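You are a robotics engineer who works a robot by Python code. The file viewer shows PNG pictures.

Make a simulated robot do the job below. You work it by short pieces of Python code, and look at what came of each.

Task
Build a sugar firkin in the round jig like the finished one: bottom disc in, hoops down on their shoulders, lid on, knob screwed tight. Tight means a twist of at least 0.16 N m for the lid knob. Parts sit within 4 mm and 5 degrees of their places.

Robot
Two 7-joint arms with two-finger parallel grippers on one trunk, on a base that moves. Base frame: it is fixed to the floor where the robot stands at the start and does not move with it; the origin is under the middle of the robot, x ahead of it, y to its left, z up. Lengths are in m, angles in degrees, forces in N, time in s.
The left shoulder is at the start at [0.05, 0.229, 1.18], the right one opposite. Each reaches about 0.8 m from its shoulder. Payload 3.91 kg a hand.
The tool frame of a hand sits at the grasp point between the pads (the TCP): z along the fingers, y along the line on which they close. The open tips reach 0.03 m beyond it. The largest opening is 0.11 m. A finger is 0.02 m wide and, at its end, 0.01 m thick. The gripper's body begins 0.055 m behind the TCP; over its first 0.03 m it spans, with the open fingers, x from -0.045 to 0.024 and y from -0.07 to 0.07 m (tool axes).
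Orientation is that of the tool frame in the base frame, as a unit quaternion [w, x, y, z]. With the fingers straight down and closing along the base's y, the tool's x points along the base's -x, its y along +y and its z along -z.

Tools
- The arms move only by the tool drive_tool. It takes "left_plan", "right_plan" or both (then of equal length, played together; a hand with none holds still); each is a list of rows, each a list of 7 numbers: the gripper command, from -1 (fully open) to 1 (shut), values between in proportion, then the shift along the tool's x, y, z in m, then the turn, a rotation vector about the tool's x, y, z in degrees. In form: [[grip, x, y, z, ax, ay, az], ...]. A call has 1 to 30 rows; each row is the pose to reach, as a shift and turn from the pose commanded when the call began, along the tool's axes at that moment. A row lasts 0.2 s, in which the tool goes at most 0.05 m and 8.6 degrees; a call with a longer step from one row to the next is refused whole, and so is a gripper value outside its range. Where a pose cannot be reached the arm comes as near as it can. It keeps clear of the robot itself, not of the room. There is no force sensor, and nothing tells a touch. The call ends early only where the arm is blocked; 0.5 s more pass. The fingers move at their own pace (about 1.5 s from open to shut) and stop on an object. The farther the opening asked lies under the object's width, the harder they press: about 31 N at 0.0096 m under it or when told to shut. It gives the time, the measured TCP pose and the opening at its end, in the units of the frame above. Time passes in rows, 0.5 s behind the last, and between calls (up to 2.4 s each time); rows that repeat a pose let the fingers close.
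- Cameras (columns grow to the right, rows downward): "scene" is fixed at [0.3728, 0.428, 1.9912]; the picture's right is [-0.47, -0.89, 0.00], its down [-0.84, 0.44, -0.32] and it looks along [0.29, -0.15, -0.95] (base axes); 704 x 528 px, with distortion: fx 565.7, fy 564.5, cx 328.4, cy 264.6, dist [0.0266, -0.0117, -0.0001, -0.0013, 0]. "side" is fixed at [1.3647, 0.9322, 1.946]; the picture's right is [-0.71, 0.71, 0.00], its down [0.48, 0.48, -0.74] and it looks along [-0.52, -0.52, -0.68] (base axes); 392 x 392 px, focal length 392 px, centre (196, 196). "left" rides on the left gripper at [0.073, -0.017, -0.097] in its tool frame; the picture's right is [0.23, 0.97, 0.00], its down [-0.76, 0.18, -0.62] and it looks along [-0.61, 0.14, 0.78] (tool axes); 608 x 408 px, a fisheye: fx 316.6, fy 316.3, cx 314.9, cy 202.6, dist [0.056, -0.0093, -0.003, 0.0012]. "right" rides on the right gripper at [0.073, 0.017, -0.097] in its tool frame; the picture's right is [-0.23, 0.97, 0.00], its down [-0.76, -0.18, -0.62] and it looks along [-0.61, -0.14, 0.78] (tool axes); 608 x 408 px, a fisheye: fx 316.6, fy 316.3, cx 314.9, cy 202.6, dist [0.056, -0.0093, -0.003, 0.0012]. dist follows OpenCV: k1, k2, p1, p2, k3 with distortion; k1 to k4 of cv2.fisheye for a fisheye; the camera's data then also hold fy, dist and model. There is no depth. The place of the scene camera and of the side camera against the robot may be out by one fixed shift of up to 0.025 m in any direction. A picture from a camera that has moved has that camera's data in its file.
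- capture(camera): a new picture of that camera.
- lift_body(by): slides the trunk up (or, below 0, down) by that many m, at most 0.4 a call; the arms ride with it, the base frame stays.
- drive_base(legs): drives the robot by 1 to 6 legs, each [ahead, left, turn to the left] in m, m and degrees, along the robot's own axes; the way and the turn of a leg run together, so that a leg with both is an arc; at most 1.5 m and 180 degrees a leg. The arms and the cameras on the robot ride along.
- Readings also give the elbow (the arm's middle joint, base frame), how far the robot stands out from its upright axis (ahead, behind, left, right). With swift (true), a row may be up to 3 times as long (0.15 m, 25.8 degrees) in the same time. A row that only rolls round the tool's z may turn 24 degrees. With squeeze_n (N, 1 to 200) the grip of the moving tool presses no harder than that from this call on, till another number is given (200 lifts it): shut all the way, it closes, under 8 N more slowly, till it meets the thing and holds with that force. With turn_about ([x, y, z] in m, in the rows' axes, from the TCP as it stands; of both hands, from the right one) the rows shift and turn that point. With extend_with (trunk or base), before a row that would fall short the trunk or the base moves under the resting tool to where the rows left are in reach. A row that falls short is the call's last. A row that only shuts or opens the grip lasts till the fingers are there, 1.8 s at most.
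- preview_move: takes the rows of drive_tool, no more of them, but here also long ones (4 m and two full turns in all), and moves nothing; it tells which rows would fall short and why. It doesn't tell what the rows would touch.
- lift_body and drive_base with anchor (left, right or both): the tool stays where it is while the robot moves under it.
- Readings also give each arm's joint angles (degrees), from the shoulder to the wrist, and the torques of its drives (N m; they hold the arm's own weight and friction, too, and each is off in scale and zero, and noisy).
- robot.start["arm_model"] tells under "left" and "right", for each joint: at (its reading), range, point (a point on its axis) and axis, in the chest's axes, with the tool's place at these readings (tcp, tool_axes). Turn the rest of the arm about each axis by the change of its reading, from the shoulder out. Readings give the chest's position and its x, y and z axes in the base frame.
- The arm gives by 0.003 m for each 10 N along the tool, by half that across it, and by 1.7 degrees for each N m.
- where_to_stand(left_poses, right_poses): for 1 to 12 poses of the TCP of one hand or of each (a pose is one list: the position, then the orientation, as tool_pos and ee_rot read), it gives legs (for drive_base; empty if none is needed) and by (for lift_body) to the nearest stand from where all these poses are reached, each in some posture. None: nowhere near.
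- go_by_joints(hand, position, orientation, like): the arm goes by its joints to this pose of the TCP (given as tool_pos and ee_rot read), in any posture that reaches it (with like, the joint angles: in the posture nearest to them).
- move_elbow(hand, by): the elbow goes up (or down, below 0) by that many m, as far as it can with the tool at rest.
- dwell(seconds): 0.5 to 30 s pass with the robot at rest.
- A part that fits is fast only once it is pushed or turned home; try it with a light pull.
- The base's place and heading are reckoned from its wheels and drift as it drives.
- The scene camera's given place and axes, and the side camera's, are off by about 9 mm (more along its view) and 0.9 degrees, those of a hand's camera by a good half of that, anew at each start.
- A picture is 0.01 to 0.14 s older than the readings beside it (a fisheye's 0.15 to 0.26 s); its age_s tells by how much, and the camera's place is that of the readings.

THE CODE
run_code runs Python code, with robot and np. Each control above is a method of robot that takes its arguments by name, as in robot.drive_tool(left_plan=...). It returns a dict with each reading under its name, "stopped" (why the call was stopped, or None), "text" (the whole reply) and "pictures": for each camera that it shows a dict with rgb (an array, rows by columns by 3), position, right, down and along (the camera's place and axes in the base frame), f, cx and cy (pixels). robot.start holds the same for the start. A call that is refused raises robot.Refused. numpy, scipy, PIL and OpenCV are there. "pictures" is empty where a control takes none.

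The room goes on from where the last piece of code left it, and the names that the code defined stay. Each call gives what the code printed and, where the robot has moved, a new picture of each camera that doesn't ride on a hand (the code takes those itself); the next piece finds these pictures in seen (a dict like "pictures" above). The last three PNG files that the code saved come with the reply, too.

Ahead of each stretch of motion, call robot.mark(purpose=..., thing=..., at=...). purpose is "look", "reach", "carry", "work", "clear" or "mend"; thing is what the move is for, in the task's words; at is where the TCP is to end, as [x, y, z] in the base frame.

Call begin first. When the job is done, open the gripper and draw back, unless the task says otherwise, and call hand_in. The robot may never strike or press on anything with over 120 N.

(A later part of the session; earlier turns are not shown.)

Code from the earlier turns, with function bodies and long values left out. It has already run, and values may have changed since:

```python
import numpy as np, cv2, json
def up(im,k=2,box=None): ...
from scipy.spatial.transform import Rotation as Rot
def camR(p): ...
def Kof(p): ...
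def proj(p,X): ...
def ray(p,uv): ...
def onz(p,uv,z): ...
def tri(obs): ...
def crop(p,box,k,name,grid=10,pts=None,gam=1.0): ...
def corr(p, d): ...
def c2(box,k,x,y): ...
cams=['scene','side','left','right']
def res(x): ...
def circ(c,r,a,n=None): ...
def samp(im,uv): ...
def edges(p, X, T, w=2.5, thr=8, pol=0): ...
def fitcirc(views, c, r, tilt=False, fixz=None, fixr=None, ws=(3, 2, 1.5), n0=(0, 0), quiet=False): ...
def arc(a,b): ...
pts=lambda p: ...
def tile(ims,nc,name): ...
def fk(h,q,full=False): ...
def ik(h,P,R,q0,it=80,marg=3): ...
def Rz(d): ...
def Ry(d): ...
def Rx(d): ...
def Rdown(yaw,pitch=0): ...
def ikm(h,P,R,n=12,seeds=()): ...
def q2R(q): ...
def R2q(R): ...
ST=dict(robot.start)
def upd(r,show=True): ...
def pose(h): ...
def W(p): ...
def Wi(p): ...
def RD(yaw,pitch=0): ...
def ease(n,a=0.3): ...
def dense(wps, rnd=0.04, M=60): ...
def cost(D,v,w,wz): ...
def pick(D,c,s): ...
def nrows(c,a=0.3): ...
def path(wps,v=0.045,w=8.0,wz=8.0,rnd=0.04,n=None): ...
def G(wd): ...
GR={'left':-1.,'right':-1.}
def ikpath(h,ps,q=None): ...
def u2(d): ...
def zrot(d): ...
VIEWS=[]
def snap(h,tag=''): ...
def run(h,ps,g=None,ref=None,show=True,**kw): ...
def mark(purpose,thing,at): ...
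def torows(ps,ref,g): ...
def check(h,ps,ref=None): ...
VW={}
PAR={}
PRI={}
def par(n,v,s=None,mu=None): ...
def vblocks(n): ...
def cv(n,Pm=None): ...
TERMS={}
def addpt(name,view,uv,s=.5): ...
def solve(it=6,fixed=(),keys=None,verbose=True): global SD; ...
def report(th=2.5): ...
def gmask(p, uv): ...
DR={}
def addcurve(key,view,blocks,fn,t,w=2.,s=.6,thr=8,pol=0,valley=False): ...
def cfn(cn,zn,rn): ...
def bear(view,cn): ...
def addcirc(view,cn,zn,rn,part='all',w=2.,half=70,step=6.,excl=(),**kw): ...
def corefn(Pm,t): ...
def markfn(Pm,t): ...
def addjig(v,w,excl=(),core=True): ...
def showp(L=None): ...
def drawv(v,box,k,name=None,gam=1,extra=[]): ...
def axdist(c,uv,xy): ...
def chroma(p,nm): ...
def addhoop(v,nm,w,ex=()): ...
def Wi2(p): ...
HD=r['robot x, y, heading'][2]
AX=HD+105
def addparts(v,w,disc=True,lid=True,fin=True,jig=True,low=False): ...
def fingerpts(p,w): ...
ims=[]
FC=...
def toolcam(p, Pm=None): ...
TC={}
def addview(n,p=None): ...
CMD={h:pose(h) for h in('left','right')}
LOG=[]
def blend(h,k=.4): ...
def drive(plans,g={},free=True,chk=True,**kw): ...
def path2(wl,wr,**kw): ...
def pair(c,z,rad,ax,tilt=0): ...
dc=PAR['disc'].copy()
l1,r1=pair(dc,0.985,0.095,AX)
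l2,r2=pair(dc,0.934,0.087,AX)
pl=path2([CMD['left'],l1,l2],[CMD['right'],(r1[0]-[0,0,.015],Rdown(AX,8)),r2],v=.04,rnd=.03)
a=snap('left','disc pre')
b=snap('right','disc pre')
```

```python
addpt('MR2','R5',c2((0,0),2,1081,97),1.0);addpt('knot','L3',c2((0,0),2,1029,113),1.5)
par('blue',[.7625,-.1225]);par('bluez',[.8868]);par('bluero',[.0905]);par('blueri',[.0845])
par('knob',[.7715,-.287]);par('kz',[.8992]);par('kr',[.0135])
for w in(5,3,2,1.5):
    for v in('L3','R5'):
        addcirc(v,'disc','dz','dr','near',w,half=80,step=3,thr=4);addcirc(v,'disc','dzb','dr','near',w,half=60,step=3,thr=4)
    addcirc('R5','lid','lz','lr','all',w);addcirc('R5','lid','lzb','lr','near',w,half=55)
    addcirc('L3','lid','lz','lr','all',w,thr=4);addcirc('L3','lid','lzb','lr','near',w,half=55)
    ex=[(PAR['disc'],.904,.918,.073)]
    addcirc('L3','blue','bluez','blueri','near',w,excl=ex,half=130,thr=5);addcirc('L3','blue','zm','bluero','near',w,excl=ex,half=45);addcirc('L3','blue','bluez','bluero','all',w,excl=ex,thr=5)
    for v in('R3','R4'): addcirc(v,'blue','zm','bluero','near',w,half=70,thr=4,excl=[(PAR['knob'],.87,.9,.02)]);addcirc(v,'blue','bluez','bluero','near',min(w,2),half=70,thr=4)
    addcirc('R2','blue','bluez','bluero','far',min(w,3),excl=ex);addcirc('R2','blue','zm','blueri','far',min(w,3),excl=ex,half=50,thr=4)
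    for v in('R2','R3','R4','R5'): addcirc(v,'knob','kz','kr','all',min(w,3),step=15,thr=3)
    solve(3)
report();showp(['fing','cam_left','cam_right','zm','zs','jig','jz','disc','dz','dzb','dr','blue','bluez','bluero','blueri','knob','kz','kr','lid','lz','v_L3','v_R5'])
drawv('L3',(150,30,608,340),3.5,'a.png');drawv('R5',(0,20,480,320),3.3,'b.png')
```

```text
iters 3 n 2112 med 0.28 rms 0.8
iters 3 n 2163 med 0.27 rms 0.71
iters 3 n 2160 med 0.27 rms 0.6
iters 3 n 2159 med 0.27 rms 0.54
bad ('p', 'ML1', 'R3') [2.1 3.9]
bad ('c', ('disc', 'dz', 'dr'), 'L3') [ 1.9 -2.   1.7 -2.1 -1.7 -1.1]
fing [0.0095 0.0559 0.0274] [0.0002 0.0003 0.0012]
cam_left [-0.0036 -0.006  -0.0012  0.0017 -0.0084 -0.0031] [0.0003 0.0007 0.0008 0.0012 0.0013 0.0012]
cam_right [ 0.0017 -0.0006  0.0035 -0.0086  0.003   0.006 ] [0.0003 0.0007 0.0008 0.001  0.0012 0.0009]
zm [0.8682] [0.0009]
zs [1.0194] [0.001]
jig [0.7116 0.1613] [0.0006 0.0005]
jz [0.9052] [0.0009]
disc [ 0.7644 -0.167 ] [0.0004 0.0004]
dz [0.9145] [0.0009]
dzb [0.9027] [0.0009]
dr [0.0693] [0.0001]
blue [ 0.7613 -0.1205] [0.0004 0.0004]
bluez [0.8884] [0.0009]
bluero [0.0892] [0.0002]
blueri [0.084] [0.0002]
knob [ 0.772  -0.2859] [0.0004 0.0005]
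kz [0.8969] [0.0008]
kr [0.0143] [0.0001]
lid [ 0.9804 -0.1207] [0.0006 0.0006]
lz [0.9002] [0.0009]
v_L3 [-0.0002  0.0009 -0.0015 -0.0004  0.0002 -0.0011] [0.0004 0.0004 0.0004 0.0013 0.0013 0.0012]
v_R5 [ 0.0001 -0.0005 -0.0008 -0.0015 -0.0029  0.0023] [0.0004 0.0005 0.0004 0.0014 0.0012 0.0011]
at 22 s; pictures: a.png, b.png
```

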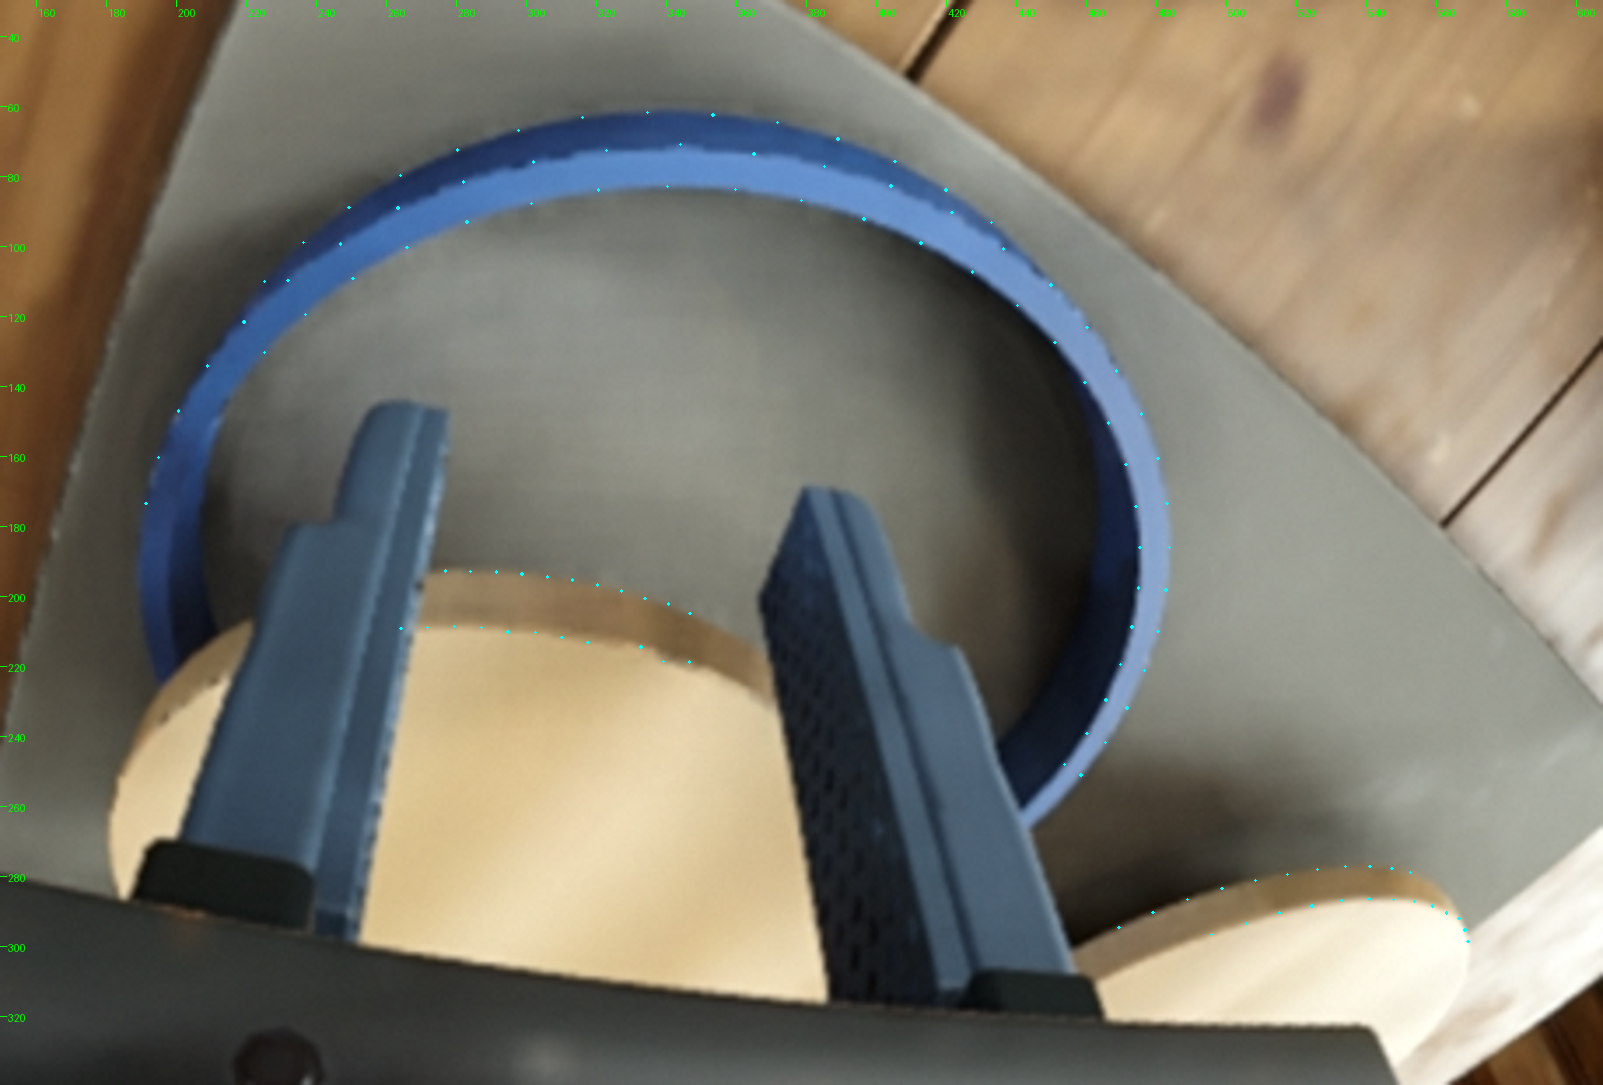

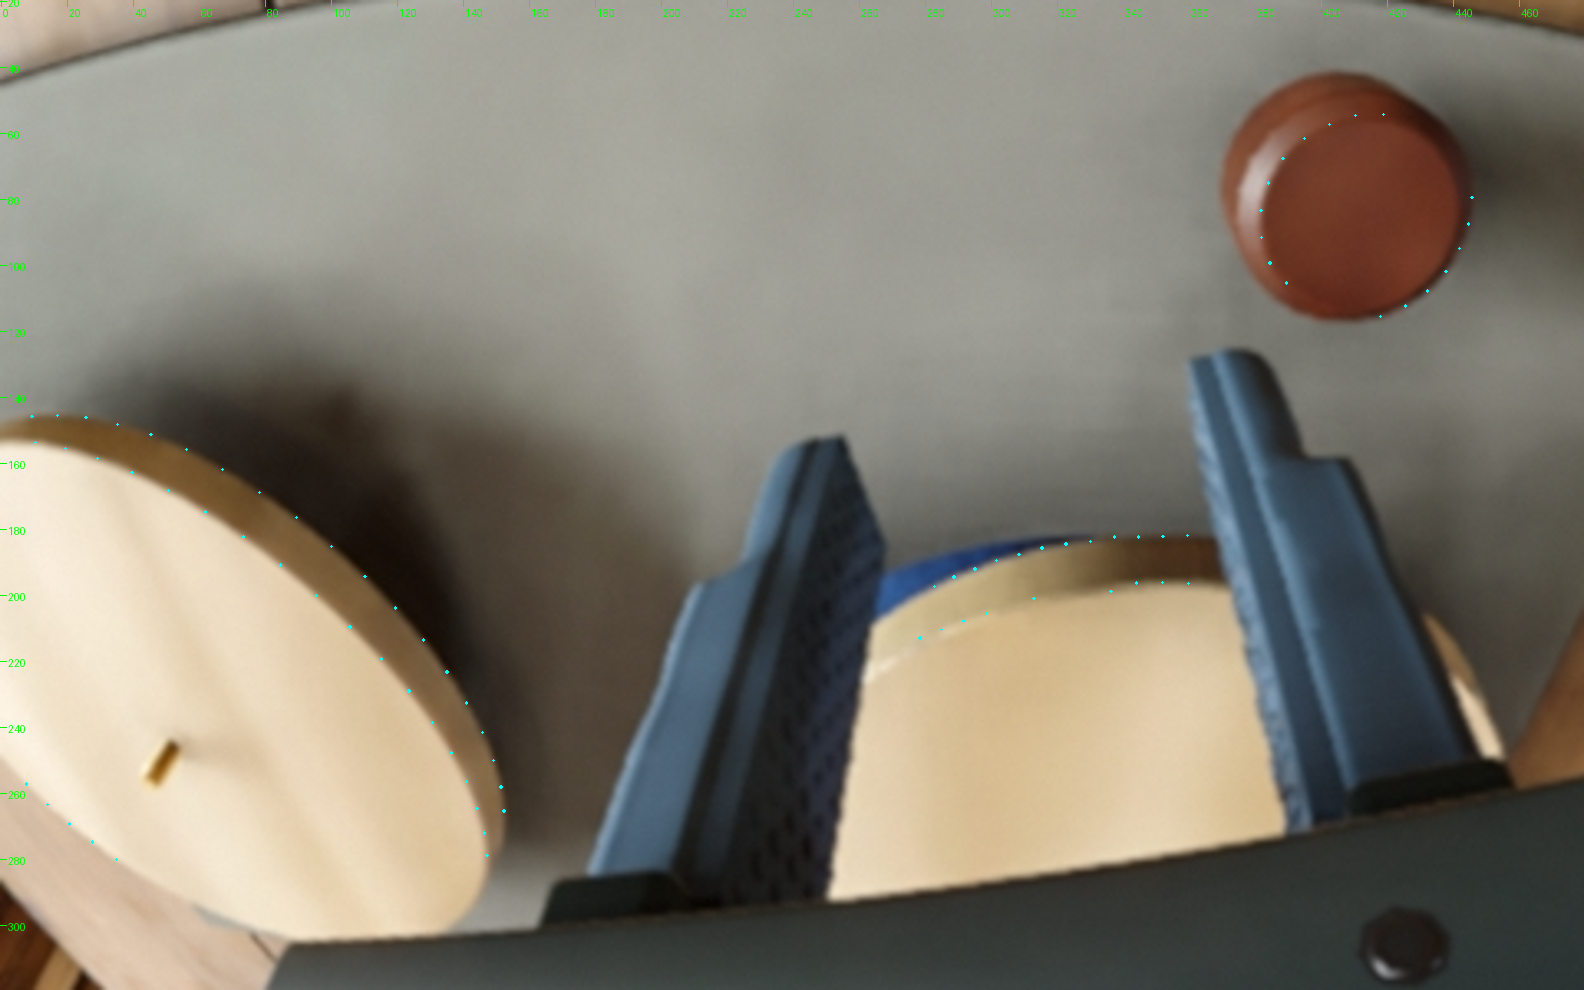

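```python
for k in list(TERMS):
    if k[0]=='c' and (k[1][0]=='knob' or (k[1][0]=='blue' and k[1][1]=='zm')): del TERMS[k];DR.pop((k[1],k[2]),None)
del TERMS['p','ML1','R3']
par('bluezb',[.868])
for w in(3,2,1.5):
    ex=[(PAR['disc'],.904,.918,.073)]
    addcirc('L3','blue','bluezb','bluero','near',w,excl=ex,half=45)
    for v in('R3','R4'): addcirc(v,'blue','bluezb','bluero','near',w,half=70,thr=4,excl=[(PAR['knob'],.87,.9,.02)])
    addcirc('R2','blue','bluezb','blueri','far',min(w,3),excl=ex,half=50,thr=4)
    for v in('L3','R5'):
        addcirc(v,'disc','dz','dr','near',w,half=80,step=3,thr=4);addcirc(v,'disc','dzb','dr','near',w,half=60,step=3,thr=4)
    solve(3)
report(2);showp(['fing','cam_left','cam_right','zm','zs','jig','jz','disc','dz','dzb','dr','blue','bluez','bluezb','bluero','blueri','lid','lz','v_L3','v_R5'])
def toolfromview(v):
    # tool pose implied by the fitted camera pose
    c=cv(v);t=toolcam(VW[v]);R=camR(c).T@camR(t);return c['position']-R@t['position'],R
for v,h in(('L3','left'),('R5','right')):
    P,R=toolfromview(v);print(h,'fit-cmd',((P-CMD[h][0])*1e3).round(1),'disc bottom centre in tool',R.T@(np.r_[PAR['disc'],PAR['dzb']]-P))
```

```text
iters 3 n 2086 med 0.27 rms 0.53
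iters 2 n 2085 med 0.27 rms 0.53
iters 2 n 2080 med 0.27 rms 0.51
bad ('p', 'ML4', 'L2') [3.2 1.5]
bad ('c', ('disc', 'dz', 'dr'), 'L3') [ 1.9 -2.   1.6 -2.2 -1.7 -1.1]
fing [0.0095 0.056  0.0279] [0.0002 0.0003 0.0012]
cam_left [-0.0036 -0.0062 -0.001   0.0019 -0.0083 -0.0033] [0.0003 0.0007 0.0008 0.0012 0.0013 0.0012]
cam_right [ 0.0017 -0.0009  0.0036 -0.0086  0.003   0.006 ] [0.0003 0.0007 0.0008 0.001  0.0013 0.0009]
zm [0.8662] [0.0009]
zs [1.0188] [0.001]
jig [0.7117 0.1615] [0.0006 0.0005]
jz [0.9046] [0.0009]
disc [ 0.7644 -0.1669] [0.0004 0.0004]
dz [0.9142] [0.0009]
dzb [0.9023] [0.0009]
dr [0.0693] [0.0001]
blue [ 0.7614 -0.1205] [0.0004 0.0004]
bluez [0.8881] [0.0009]
bluezb [0.8681] [0.0009]
bluero [0.0892] [0.0002]
blueri [0.084] [0.0002]
lid [ 0.9804 -0.1206] [0.0006 0.0006]
lz [0.8998] [0.0009]
v_L3 [-0.0001  0.0009 -0.0014 -0.0005  0.0004 -0.0011] [0.0004 0.0004 0.0005 0.0013 0.0013 0.0012]
v_R5 [ 0.0003 -0.0003 -0.0011 -0.0013 -0.0024  0.0025] [0.0004 0.0005 0.0005 0.0014 0.0013 0.0011]
left fit-cmd [0.7 0.1 0.7] disc bottom centre in tool [-0.085  -0.0005  0.0319]
right fit-cmd [0.8 0.1 1.3] disc bottom centre in tool [-0.088   0.0012  0.0335]
at 22 s; pictures: none, as the robot has not moved
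```

```python
def cv(n,Pm=None):
    Pm=Pm or PAR;p=VW[n];d=Pm['cam_'+p['cam']]
    if 'v_'+n in Pm: d=d+Pm['v_'+n]
    q=corr(p,d);k=Pm['k_'+p['cam']]
    q['f']=p['f']*(1+k[0]);q['fy']=p.get('fy',p['f'])*(1+k[0]);q['cx']=p['cx']+k[1]*300;q['cy']=p['cy']+k[2]*300
    if p['epoch'] is not None:
        e=Pm['ep%d'%p['epoch']];R=Rz(np.degrees(e[2]))
        q['position']=R@(q['position']-[.3,.1,0])+[.3+e[0],.1+e[1],0]
        for k in('right','down','along'): q[k]=R@q[k]
    return q
def vblocks(n):
    p=VW[n];b=['cam_'+p['cam'],'k_'+p['cam']]
    if 'v_'+n in PAR: b.append('v_'+n)
    if p['epoch'] is not None: b.append('ep%d'%p['epoch'])
    return b
def toolcam(p,Pm=None):
    Pm=Pm or PAR;h=p if isinstance(p,str) else p['cam'];q=corr(TC[h],Pm['cam_'+h]);k=Pm['k_'+h]
    q['f']*=1+k[0];q['fy']*=1+k[0];q['cx']+=k[1]*300;q['cy']+=k[2]*300;return q
for c in cams: par('k_'+c,[0,0,0],[.005,.004,.004])
for v in FC: t=TERMS['f',v];TERMS['f',v]=(None,t[1]+['k_'+VW[v]['cam']],t[2])
solve(5);L=['fing','cam_left','cam_right','k_left','k_right','k_scene','k_side','zm','zs','jig','jz','disc','dz','dzb','dr','bluezb','bluez'];showp(L)
for n in PAR:
    if n[:2]=='v_': print(n,(PAR[n]*1e3).round(1))
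report(2)
```

```text
iters 3 n 2080 med 0.26 rms 0.5
fing [0.0095 0.056  0.0279] [0.0002 0.0003 0.0012]
cam_left [-0.0036 -0.0061 -0.0009 -0.0013 -0.0077 -0.0036] [0.0003 0.0008 0.0009 0.0024 0.0026 0.0013]
cam_right [ 0.0019 -0.0009  0.003  -0.0101  0.0004  0.0057] [0.0003 0.0007 0.0009 0.0023 0.0027 0.001 ]
k_left [0.0001 0.0008 0.0039] [0.0017 0.0029 0.0025]
k_right [ 0.0029 -0.0021  0.0019] [0.0016 0.003  0.0024]
k_scene [0.0013 0.0005 0.0009] [0.0042 0.0036 0.0035]
k_side [ 0.0015 -0.     -0.0001] [0.0044 0.0034 0.0038]
zm [0.866] [0.001]
zs [1.0185] [0.001]
jig [0.7116 0.1613] [0.0007 0.0006]
jz [0.9045] [0.0009]
disc [ 0.7644 -0.1669] [0.0004 0.0004]
dz [0.9141] [0.0009]
dzb [0.9022] [0.0009]
dr [0.0692] [0.0001]
bluezb [0.8681] [0.0009]
bluez [0.8881] [0.0009]
v_left0 [ 0.1 -0.1  0.3  1.   0.3  0.9]
v_right0 [-0.1  0.1 -0.3 -0.4 -0.1 -0.8]
v_L1 [ 0.6  0.1  0.   0.  -0.6  1.1]
v_R1 [ 0.  -0.   0.2 -0.5  0.8  0.9]
v_R2 [ 0.6 -0.   0.6 -0.2  0.4 -0.3]
v_R3 [-0.6 -1.1  0.1  0.1  1.4 -0.1]
v_L2 [-0.1 -0.3  0.7 -1.3 -0.1 -1.3]
v_R4 [-0.4 -0.2  1.3  2.6 -0.1 -1.5]
v_L3 [-0.1  0.8 -1.4 -0.6  0.5 -0.6]
v_R5 [ 0.3 -0.3 -0.9 -1.4 -2.5  2. ]
bad ('p', 'ML4', 'L2') [3.3 1.7]
bad ('c', ('disc', 'dz', 'dr'), 'L3') [ 1.8 -2.   1.6 -2.2 -1.8 -1.2]
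at 22 s; pictures: none, as the robot has not moved
```

```python
for c in cams: par('k_'+c,[0,0,0],[.002,.002,.002])
solve(3)
dc=PAR['disc'].copy();zg=0.9318
l3,r3=pair(dc,zg,0.0722,AX)
mark('reach','bottom disc',r3[0])
pl=path2([CMD['left'],l3],[CMD['right'],r3],v=.005)
r=drive(pl,free=False)
for h in('left','right'): print(h,'radial',(pose(h)[0]-np.r_[dc,0])@u2(AX),ST[h+'_joint torques'])
a=snap('left','disc held');b=snap('right','disc held')
tile([up(a['rgb'],1.5),up(b['rgb'],1.5)],2,'a.png')
```

```text
iters 3 n 2080 med 0.26 rms 0.5
t 23.3 left n5 stop None dP [-0.2  2.7 -2. ] dR [ 0.63  0.16 -0.09] w 0.0447 q [105, -14, -117, 76, 114, -66, 6] chest 1.1745
t 23.3 right n5 stop None dP [ 2.3 -2.7 -0.5] dR [-0.49 -0.38 -0.04] w 0.045 q [98, 58, -110, 108, -90, 77, 124] chest 1.1745
left radial 0.0746444609355333 [11.38, 1.14, 5.92, -4.06, -0.42, 2.69, 0.11]
right radial -0.07561142714705037 [10.27, -3.21, 7.21, 3.47, 1.66, -1.27, -0.04]
at 23 s; pictures: scene, side, a.png
```

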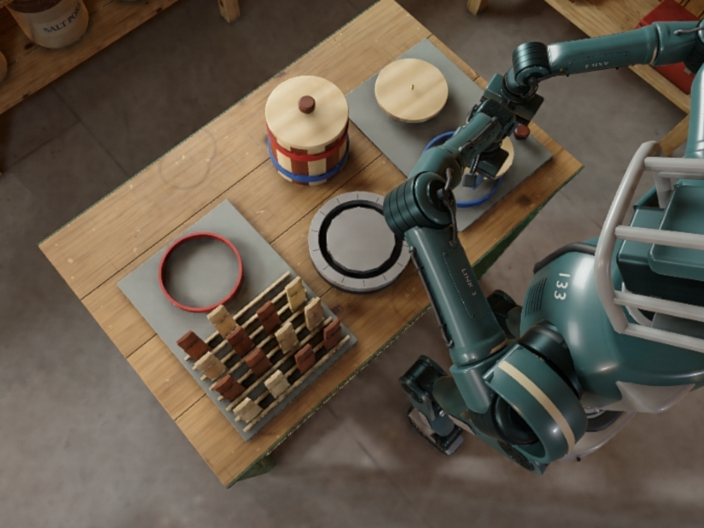

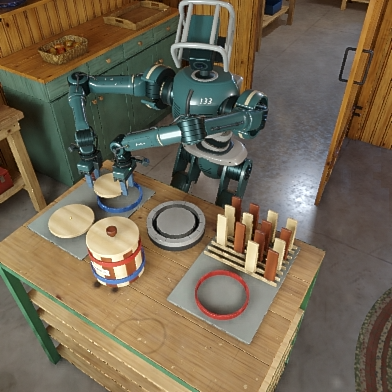

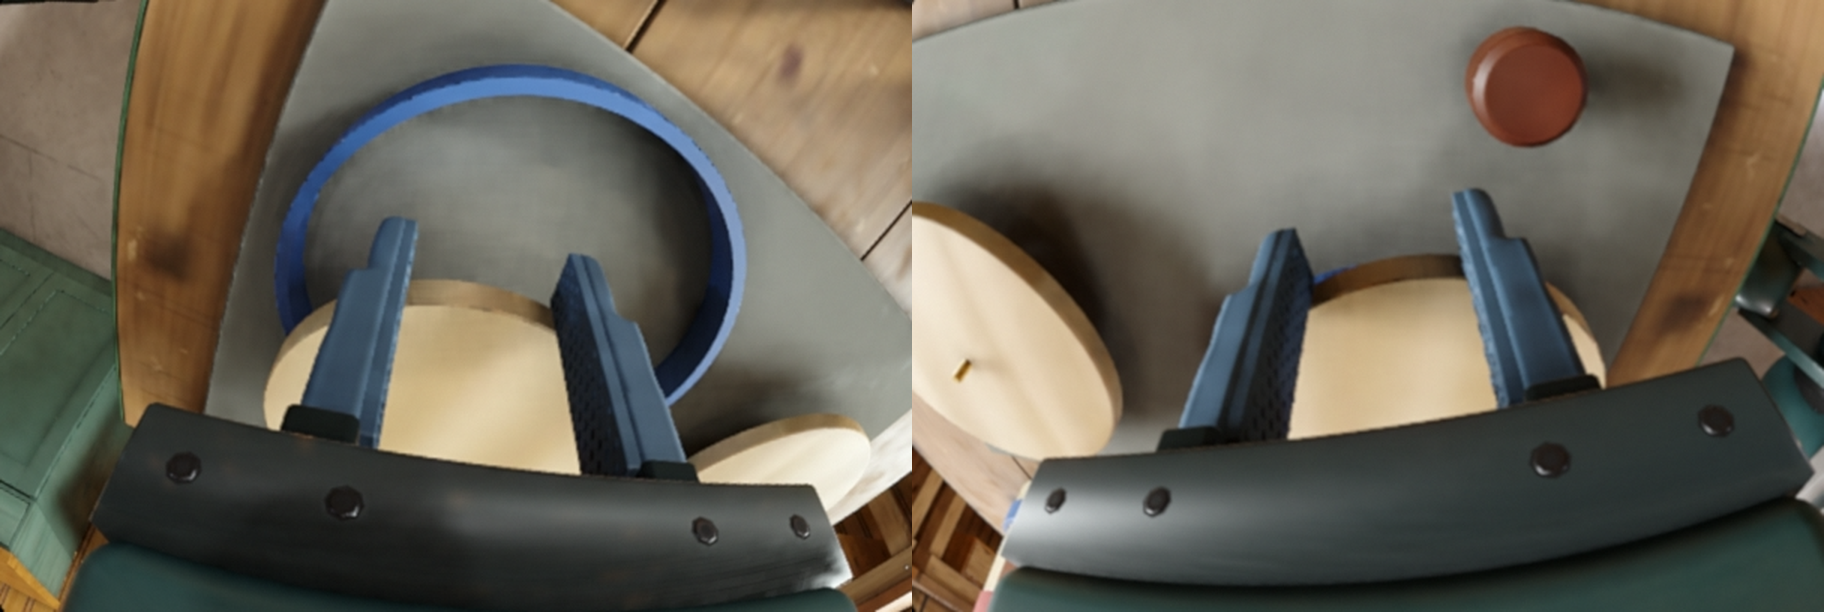

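```python
def carry2(objwps,rad,tilt=0,**kw):
    # objwps: (centre at TCP height, axis bearing)
    ps=path([(np.array(c,float),Rz(a)) for c,a in objwps],**kw);L=[];R_=[]
    for c,M in ps:
        ax=np.degrees(np.arctan2(M[1,0],M[0,0]));l,r=pair(c,c[2],rad,ax,tilt);L.append(l);R_.append(r)
    return {'left':L,'right':R_}
AX2=HD+128;jc=PAR['jig'].copy()
pl=carry2([(np.r_[dc,zg],AX),(np.r_[dc,zg+.062],AX),(np.r_[jc,zg+.062],AX2)],0.0722,v=.025,w=4,wz=4,rnd=.025)
print(len(pl['left']));print(ikpath('right',pl['right'])[-1].round(0),ikpath('left',pl['left'])[-1].round(0))
mark('carry','bottom disc',pair(jc,zg,.0722,AX2)[1][0])
r=drive(pl,free=False)
for h in('left','right'): print(h,'radial',(pose(h)[0]-np.r_[jc,0])@u2(AX2),ST[h+'_joint torques'])
a=snap('left','disc over jig');b=snap('right','disc over jig')
tile([up(a['rgb'],1.5),up(b['rgb'],1.5)],2,'a.png')
```

```text
18
[  98.   -2. -100.   66.  -79.   84.  120.    0.] [ 125.   41. -131.  117.  108.  -65.   11.    0.]
t 27.4 left n18 stop None dP [-0.2  1.6 -0.6] dR [ 0.4   0.47 -0.24] w 0.0451 q [120, 44, -124, 117, 104, -71, 12] chest 1.1745
t 27.4 right n18 stop None dP [ 3.7 -3.3 -1. ] dR [-0.77 -0.82 -0.39] w 0.0452 q [97, -2, -99, 66, -80, 85, 120] chest 1.1745
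left radial 0.07333237584388404 [10.55, -1.8, 6.75, -2.24, -0.6, 3.15, 0.06]
right radial -0.07713659324527213 [13.53, -4.29, 8.51, 2.43, 1.9, -1.5, 0.01]
at 27 s; pictures: scene, side, a.png
```

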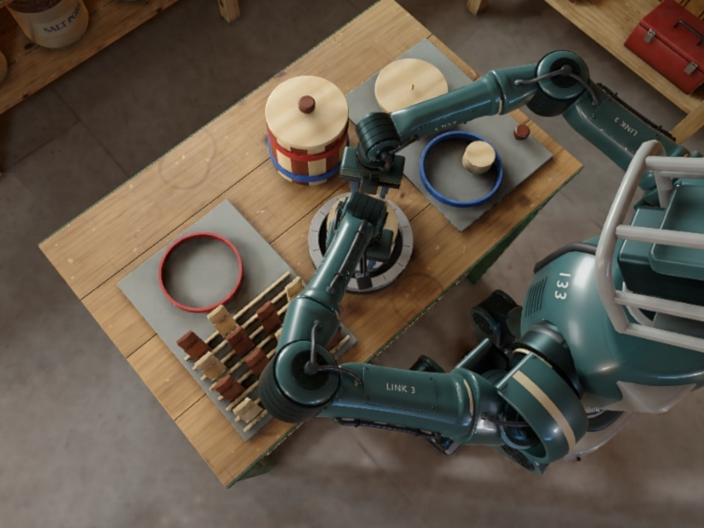

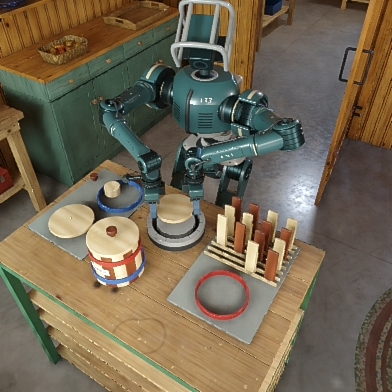

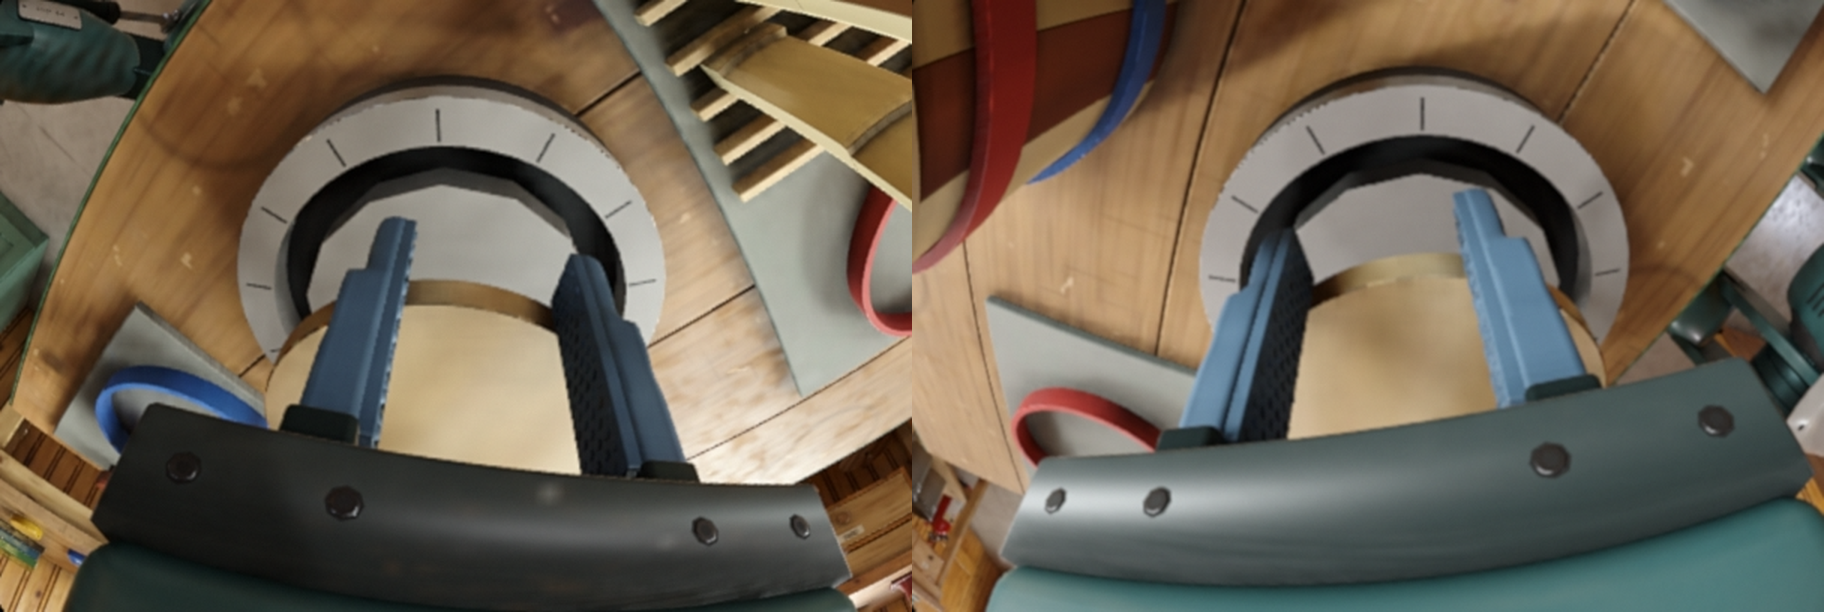

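```python
addview('L4',a);addview('R6',b)
def addjig(v,w,excl=(),step=6):
    addcirc(v,'jig','jz','jri','all',w,excl=excl,step=step);addcirc(v,'jig','jz','jro','far',w,excl=excl,step=step)
    def vis(fn,t):
        t=np.array(t);X=fn(PAR,t);c=cv(v)['position'];keep=np.ones(len(t),bool)
        for (xy,z0,z1,r) in excl:
            for z in np.linspace(z0,z1,12):
                k=(z-c[2])/(X[:,2]-c[2]);Y=c+(X-c)*k[:,None];keep&=~((np.linalg.norm(Y[:,:2]-xy,axis=1)<r)&(k<1.0))
        return t[keep]
    t=vis(corefn,[k+f for k in range(14) for f in(.25,.5,.75)])
    if len(t)>2: addcurve('core',v,['jig','jph','jap','jzc'],corefn,t,w)
    t=vis(markfn,[k+f for k in range(14) for f in(.25,.5,.75)])
    if len(t)>2: addcurve('marks',v,['jig','jph','jz'],markfn,t,w,s=.4,thr=5,valley=True)
par('hd',jc+0.0019*-u2(AX2)[:2]);par('hdz',[PAR['dz'][0]+.062]);par('hdzb',[PAR['dzb'][0]+.062])
for w in(5,3,2,1.5):
    for v in('L4','R6'):
        addjig(v,w,excl=[(jc,.962,.978,.074)],step=4)
        addcirc(v,'hd','hdz','dr','near',w,half=60,step=3,thr=4);addcirc(v,'hd','hdzb','dr','near',w,half=60,step=3,thr=4)
    solve(3)
showp(['fing','cam_left','cam_right','zm','zs','jig','jz','jzc','jap','jri','jph','hd','hdz','hdzb','v_L4','v_R6'])
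print('disc - jig mm',(PAR['hd']-PAR['jig'])*1e3,'gap',PAR['hdzb']-PAR['jzc'])
tile([drawv('L4',(140,30,480,260),2.6),drawv('R6',(170,30,510,260),2.6)],2,'a.png')
```

```text
iters 3 n 2229 med 0.27 rms 0.72
iters 3 n 2226 med 0.27 rms 0.52
iters 3 n 2239 med 0.27 rms 0.52
iters 3 n 2242 med 0.27 rms 0.51
fing [0.0095 0.0556 0.0276] [0.0002 0.0003 0.0011]
cam_left [-0.0039 -0.0061  0.0003  0.0007 -0.0073 -0.0037] [0.0003 0.0007 0.0009 0.0018 0.0018 0.0011]
cam_right [ 0.0016 -0.0008  0.0038 -0.0092  0.0025  0.0057] [0.0003 0.0007 0.0008 0.0017 0.0019 0.0009]
zm [0.8665] [0.0009]
zs [1.0189] [0.001]
jig [0.7114 0.1608] [0.0004 0.0004]
jz [0.9049] [0.0009]
jzc [0.9052] [0.0009]
jap [0.07] [0.0001]
jri [0.0876] [0.0001]
jph [0.0121] [0.0012]
hd [0.7133 0.1595] [0.0005 0.0005]
hdz [0.9799] [0.0009]
hdzb [0.9672] [0.0009]
v_L4 [-0.0001 -0.0005  0.0016 -0.0001  0.0009 -0.0003] [0.0004 0.0004 0.0004 0.0013 0.0013 0.0011]
v_R6 [-0.0007  0.0002  0.0006 -0.0005  0.0002 -0.0001] [0.0004 0.0004 0.0004 0.0014 0.0013 0.0011]
disc - jig mm [ 1.9816 -1.2258] gap [0.062]
at 27 s; pictures: a.png
```

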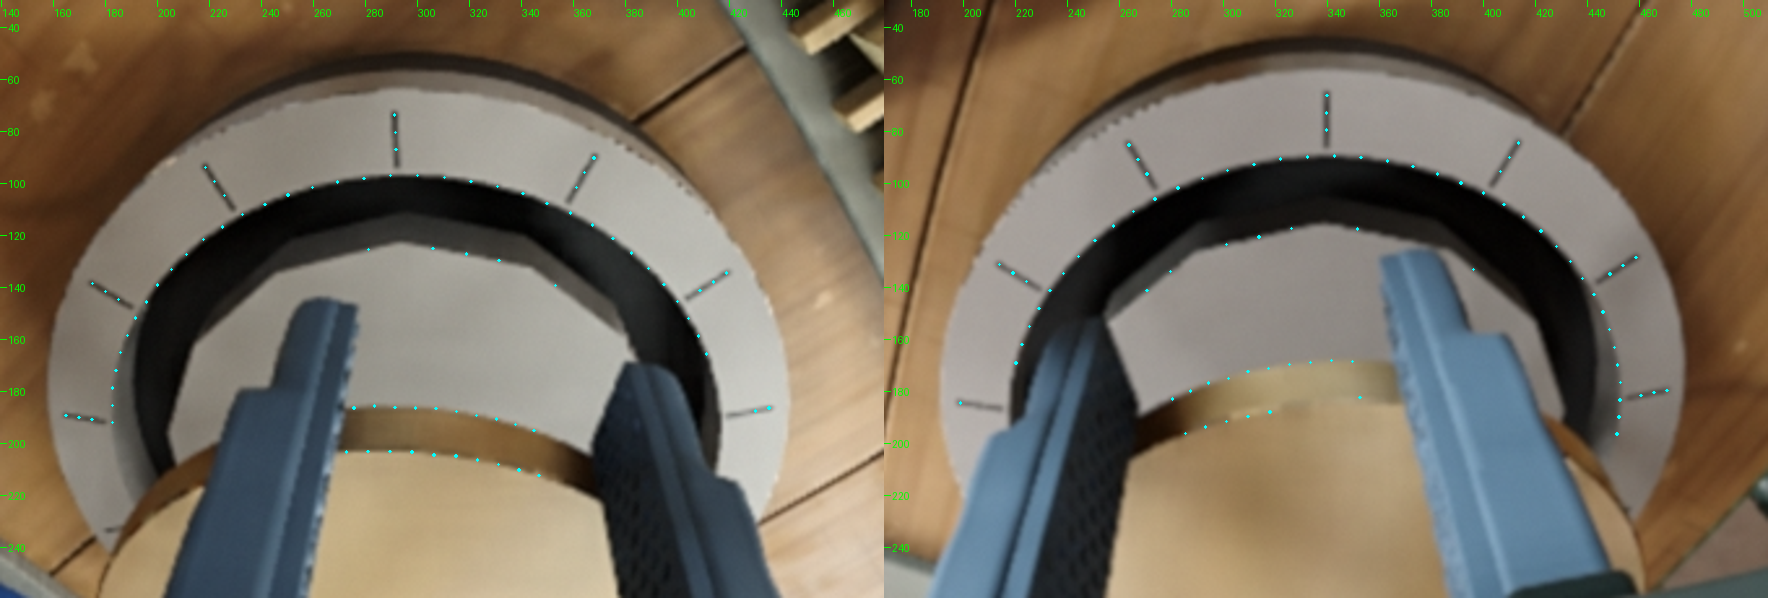

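```python
cc=jc-(PAR['hd']-PAR['jig']);zc=zg+.062-0.0585
pl=carry2([(np.r_[jc,zg+.062],AX2),(np.r_[cc,zc],AX2)],0.0722,v=.016)
r=drive(pl,free=False)
a=snap('left','disc low');b=snap('right','disc low');addview('L5',a);addview('R7',b)
par('hd2',PAR['jig']);par('hd2z',PAR['hdz']-.0585);par('hd2zb',PAR['hdzb']-.0585)
for w in(4,3,2,1.5):
    for v in('L5','R7'):
        addjig(v,w,excl=[(PAR['jig'],.9095,.922,.0705)],step=3);TERMS.pop(('c','core',v),None);DR.pop(('core',v),None)
        addcirc(v,'hd2','hd2z','dr','near',w,half=90,step=3,thr=4)
    solve(3)
showp(['jig','jz','hd2','hd2z','v_L5','v_R7'])
print('disc - jig mm',(PAR['hd2']-PAR['jig'])*1e3,'gap',PAR['hd2z']-.012-PAR['jzc'])
drawv('L5',(110,60,500,320),4,'a.png',gam=.7);drawv('R7',(130,60,520,320),4,'b.png',gam=.7)
```

```text
t 28.7 left n5 stop None dP [-0.1  0.3  0.6] dR [ 0.66  0.5  -0.14] w 0.0451 q [111, 44, -124, 117, 95, -67, 15] chest 1.1741
t 28.7 right n5 stop None dP [ 3.5 -1.7  0.5] dR [-0.63 -0.75 -0.24] w 0.0453 q [92, -3, -103, 66, -84, 80, 120] chest 1.1741
iters 3 n 2356 med 0.26 rms 0.51
iters 2 n 2359 med 0.27 rms 0.51
iters 1 n 2359 med 0.26 rms 0.51
iters 1 n 2359 med 0.27 rms 0.51
jig [0.7111 0.1604] [0.0003 0.0003]
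jz [0.9049] [0.0008]
hd2 [0.7115 0.1615] [0.0005 0.0005]
hd2z [0.9227] [0.0009]
v_L5 [ 0.0008 -0.0002  0.0007  0.0008  0.0014  0.0001] [0.0003 0.0004 0.0004 0.0013 0.0012 0.001 ]
v_R7 [-0.0003  0.      0.     -0.0007  0.0004  0.0006] [0.0003 0.0004 0.0004 0.0013 0.0012 0.001 ]
disc - jig mm [0.3661 1.0444] gap [0.0055]
at 29 s; pictures: scene, side, a.png, b.png
```

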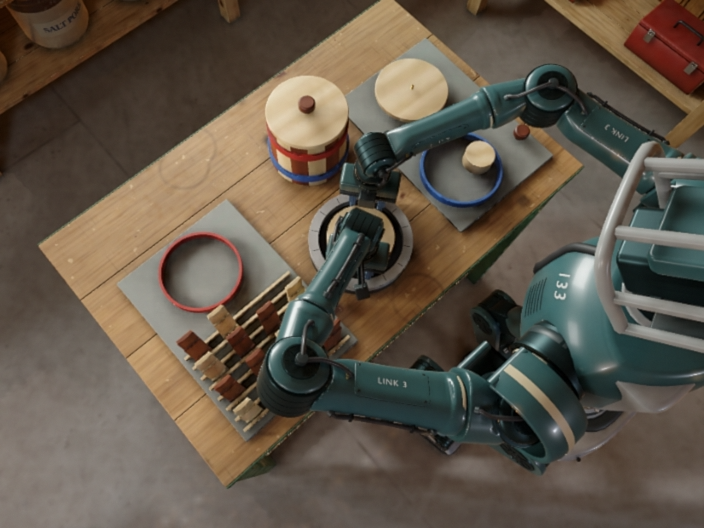

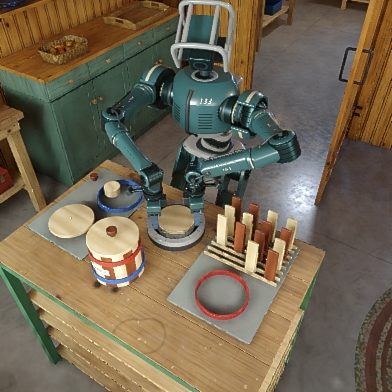

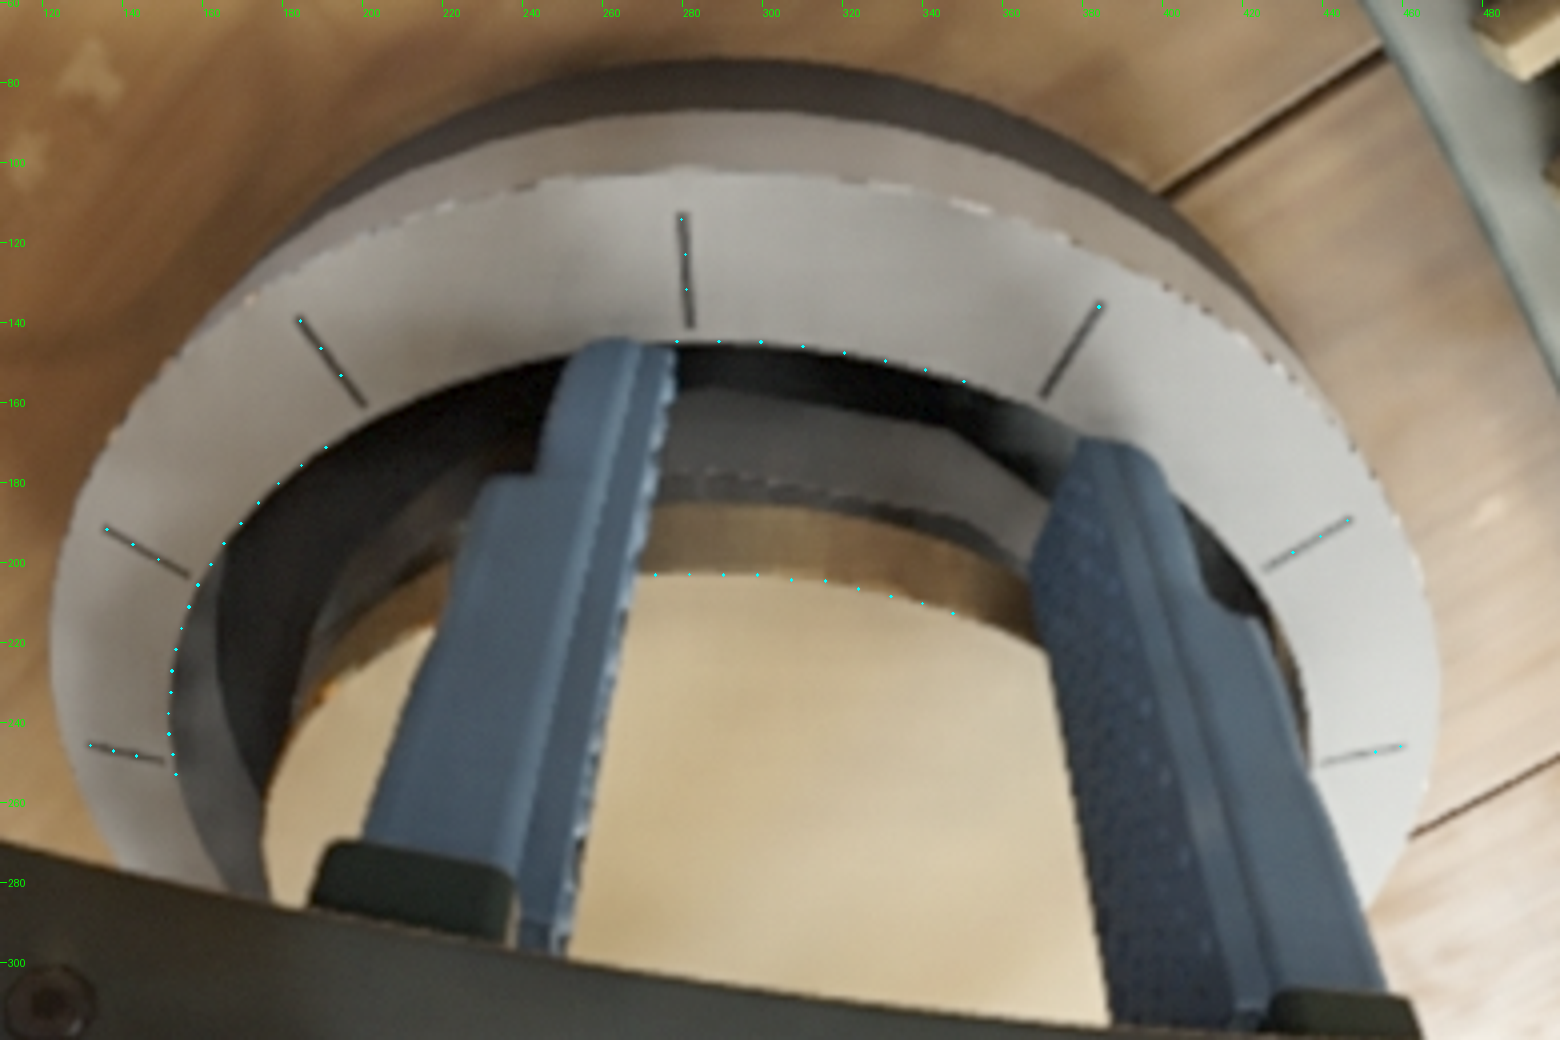

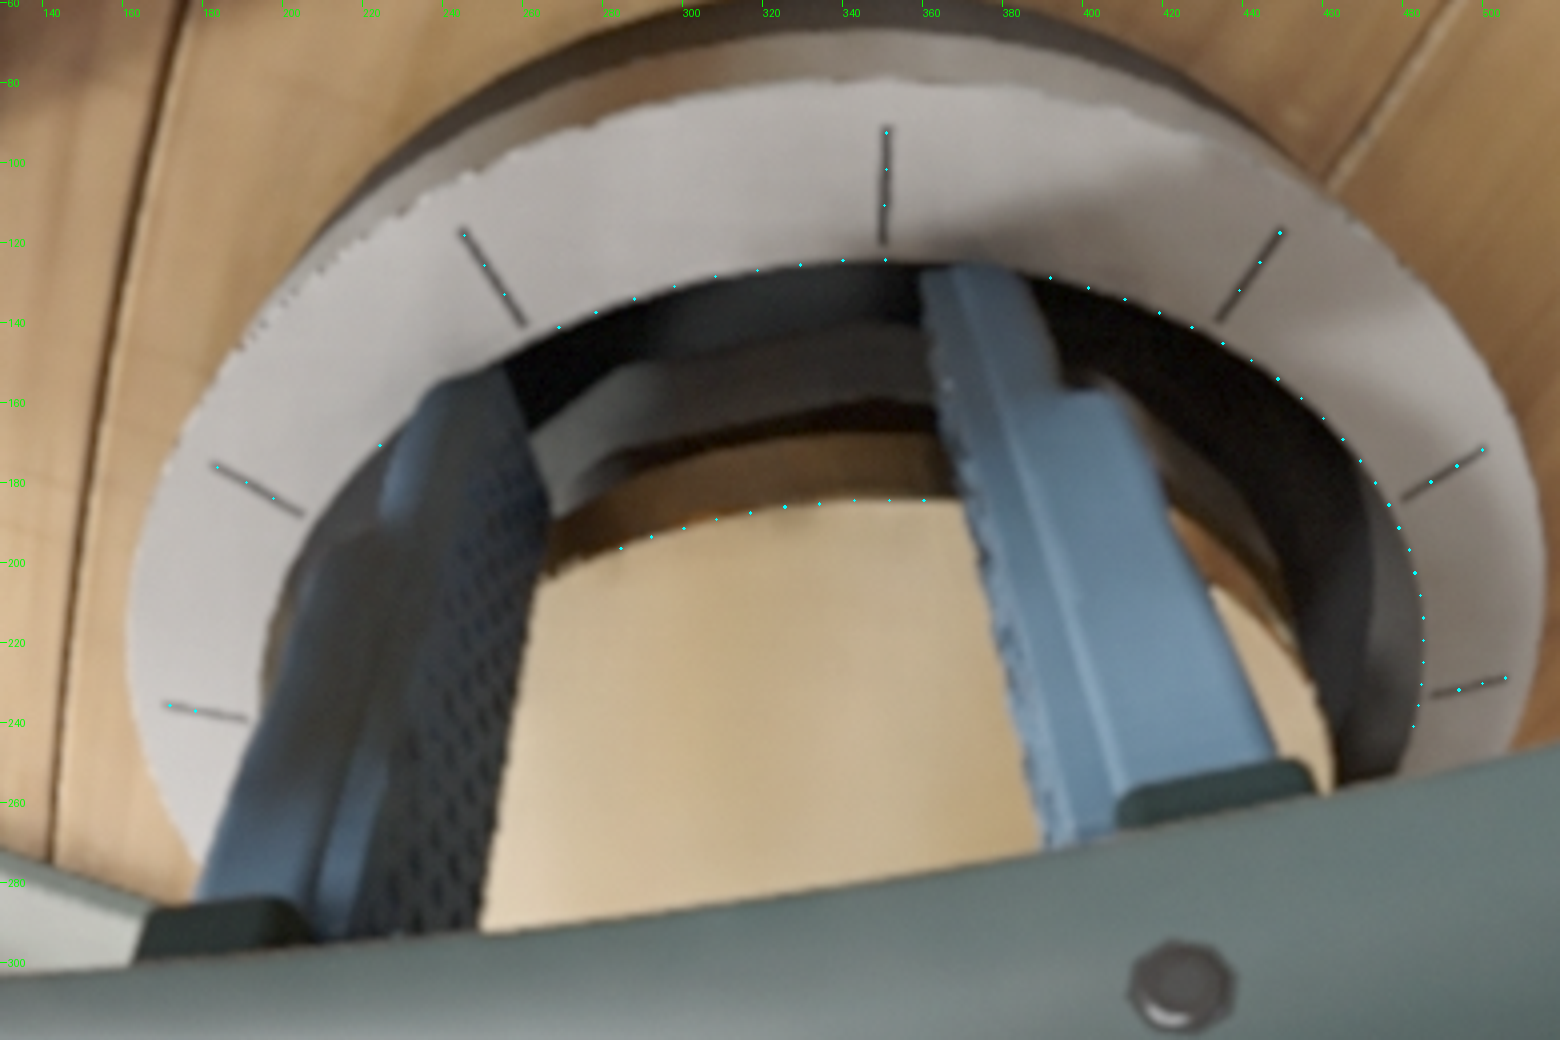

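```python
_gm=gmask
def addwin(key,view,cn,zn,rn,box,w=2.5,step=2,**kw):
    global gmask
    t=np.arange(0,360,step);u=proj(cv(view),cfn(cn,zn,rn)(PAR,t));k=(u[:,0]>box[0])&(u[:,0]<box[2])&(u[:,1]>box[1])&(u[:,1]<box[3])
    gmask=lambda p,uv:np.ones(len(uv),bool)
    try: return addcurve(key,view,[cn,zn,rn],cfn(cn,zn,rn),t[k],w,**kw)
    finally: gmask=_gm
for w in(3,2):
    print(addwin('dside','L5','hd2','hd2z','dr',(165,222,205,278),w),addwin('dside','R7','hd2','hd2z','dr',(440,210,470,252),w),addwin('dside2','R7','hd2','hd2z','dr',(185,222,197,240),w))
    solve(3)
print('disc - jig mm',(PAR['hd2']-PAR['jig'])*1e3,'gap',PAR['hd2z']-.012-PAR['jzc'])
for v in('L5','R7'): print(TERMS['c','dside',v][2](cv(v),PAR).round(1))
```

```text
22 15 0
iters 3 n 2396 med 0.27 rms 0.52
20 14 0
iters 2 n 2393 med 0.27 rms 0.51
disc - jig mm [0.8542 1.69  ] gap [0.0052]
[ 0.8  0.1  3.   0.2  0.3  0.3  0.3  0.6 -0.  -0.3 -0.2  0.1 -0.2 -0.6 -1.  -0.7 -0.3 -0.6 -0.9 -1.3]
[-0.2 -0.3 -0.2 -0.1 -0.4 -0.3  1.7  0.   0.6  0.3 -0.3 -0.3  0.2  0.5]
at 29 s; pictures: none, as the robot has not moved
```

```python
cc2=cc-np.array([.0008,.0016]);zc2=zc-.0060
pl=carry2([(np.r_[cc,zc],AX2),(np.r_[cc2,zc-.003],AX2),(np.r_[cc2,zc2],AX2)],0.0722,v=.003,rnd=.001)
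r=drive(pl,free=False)
def fitdisc(tag,vl,vr,z0):
    par(tag,PAR['jig']);par(tag+'z',[z0])
    for w in(4,3,2,1.5):
        for v in(vl,vr):
            addjig(v,w,excl=[(PAR['jig'],.906,.918,.0705)],step=3);TERMS.pop(('c','core',v),None);DR.pop(('core',v),None)
            addcirc(v,tag,tag+'z','dr','near',w,half=90,step=3,thr=4)
        addwin('dside',vl,tag,tag+'z','dr',(165,222,205,278),w);addwin('dside',vr,tag,tag+'z','dr',(440,210,470,252),w)
        solve(3,verbose=False)
    print('disc - jig mm',(PAR[tag]-PAR['jig'])*1e3,'top above core',PAR[tag+'z']-PAR['jzc'])
a=snap('left','disc down');b=snap('right','disc down');addview('L6',a);addview('R8',b)
fitdisc('hd3','L6','R8',.917)
tile([drawv('L6',(110,60,500,320),2.3,gam=.7),drawv('R8',(130,60,520,320),2.3,gam=.7)],2,'a.png')
for h in('left','right'): print(ST[h+'_joint torques'])
```

```text
t 29.5 left n3 stop None dP [0.6 1.9 6.5] dR [ 0.55  0.17 -0.24] w 0.0451 q [110, 44, -124, 117, 95, -67, 15] chest 1.1728
t 29.5 right n3 stop None dP [ 4.1 -0.4  6.5] dR [-0.56 -0.9  -0.28] w 0.0453 q [92, -3, -103, 66, -84, 80, 120] chest 1.1728
disc - jig mm [0.2966 1.5253] top above core [0.0154]
[5.99, -2.92, 4.6, 0.91, 0.28, 3.32, 0.12]
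[7.63, -5.96, 4.62, 3.48, 2.03, -0.87, 0.04]
at 30 s; pictures: scene, side, a.png
```

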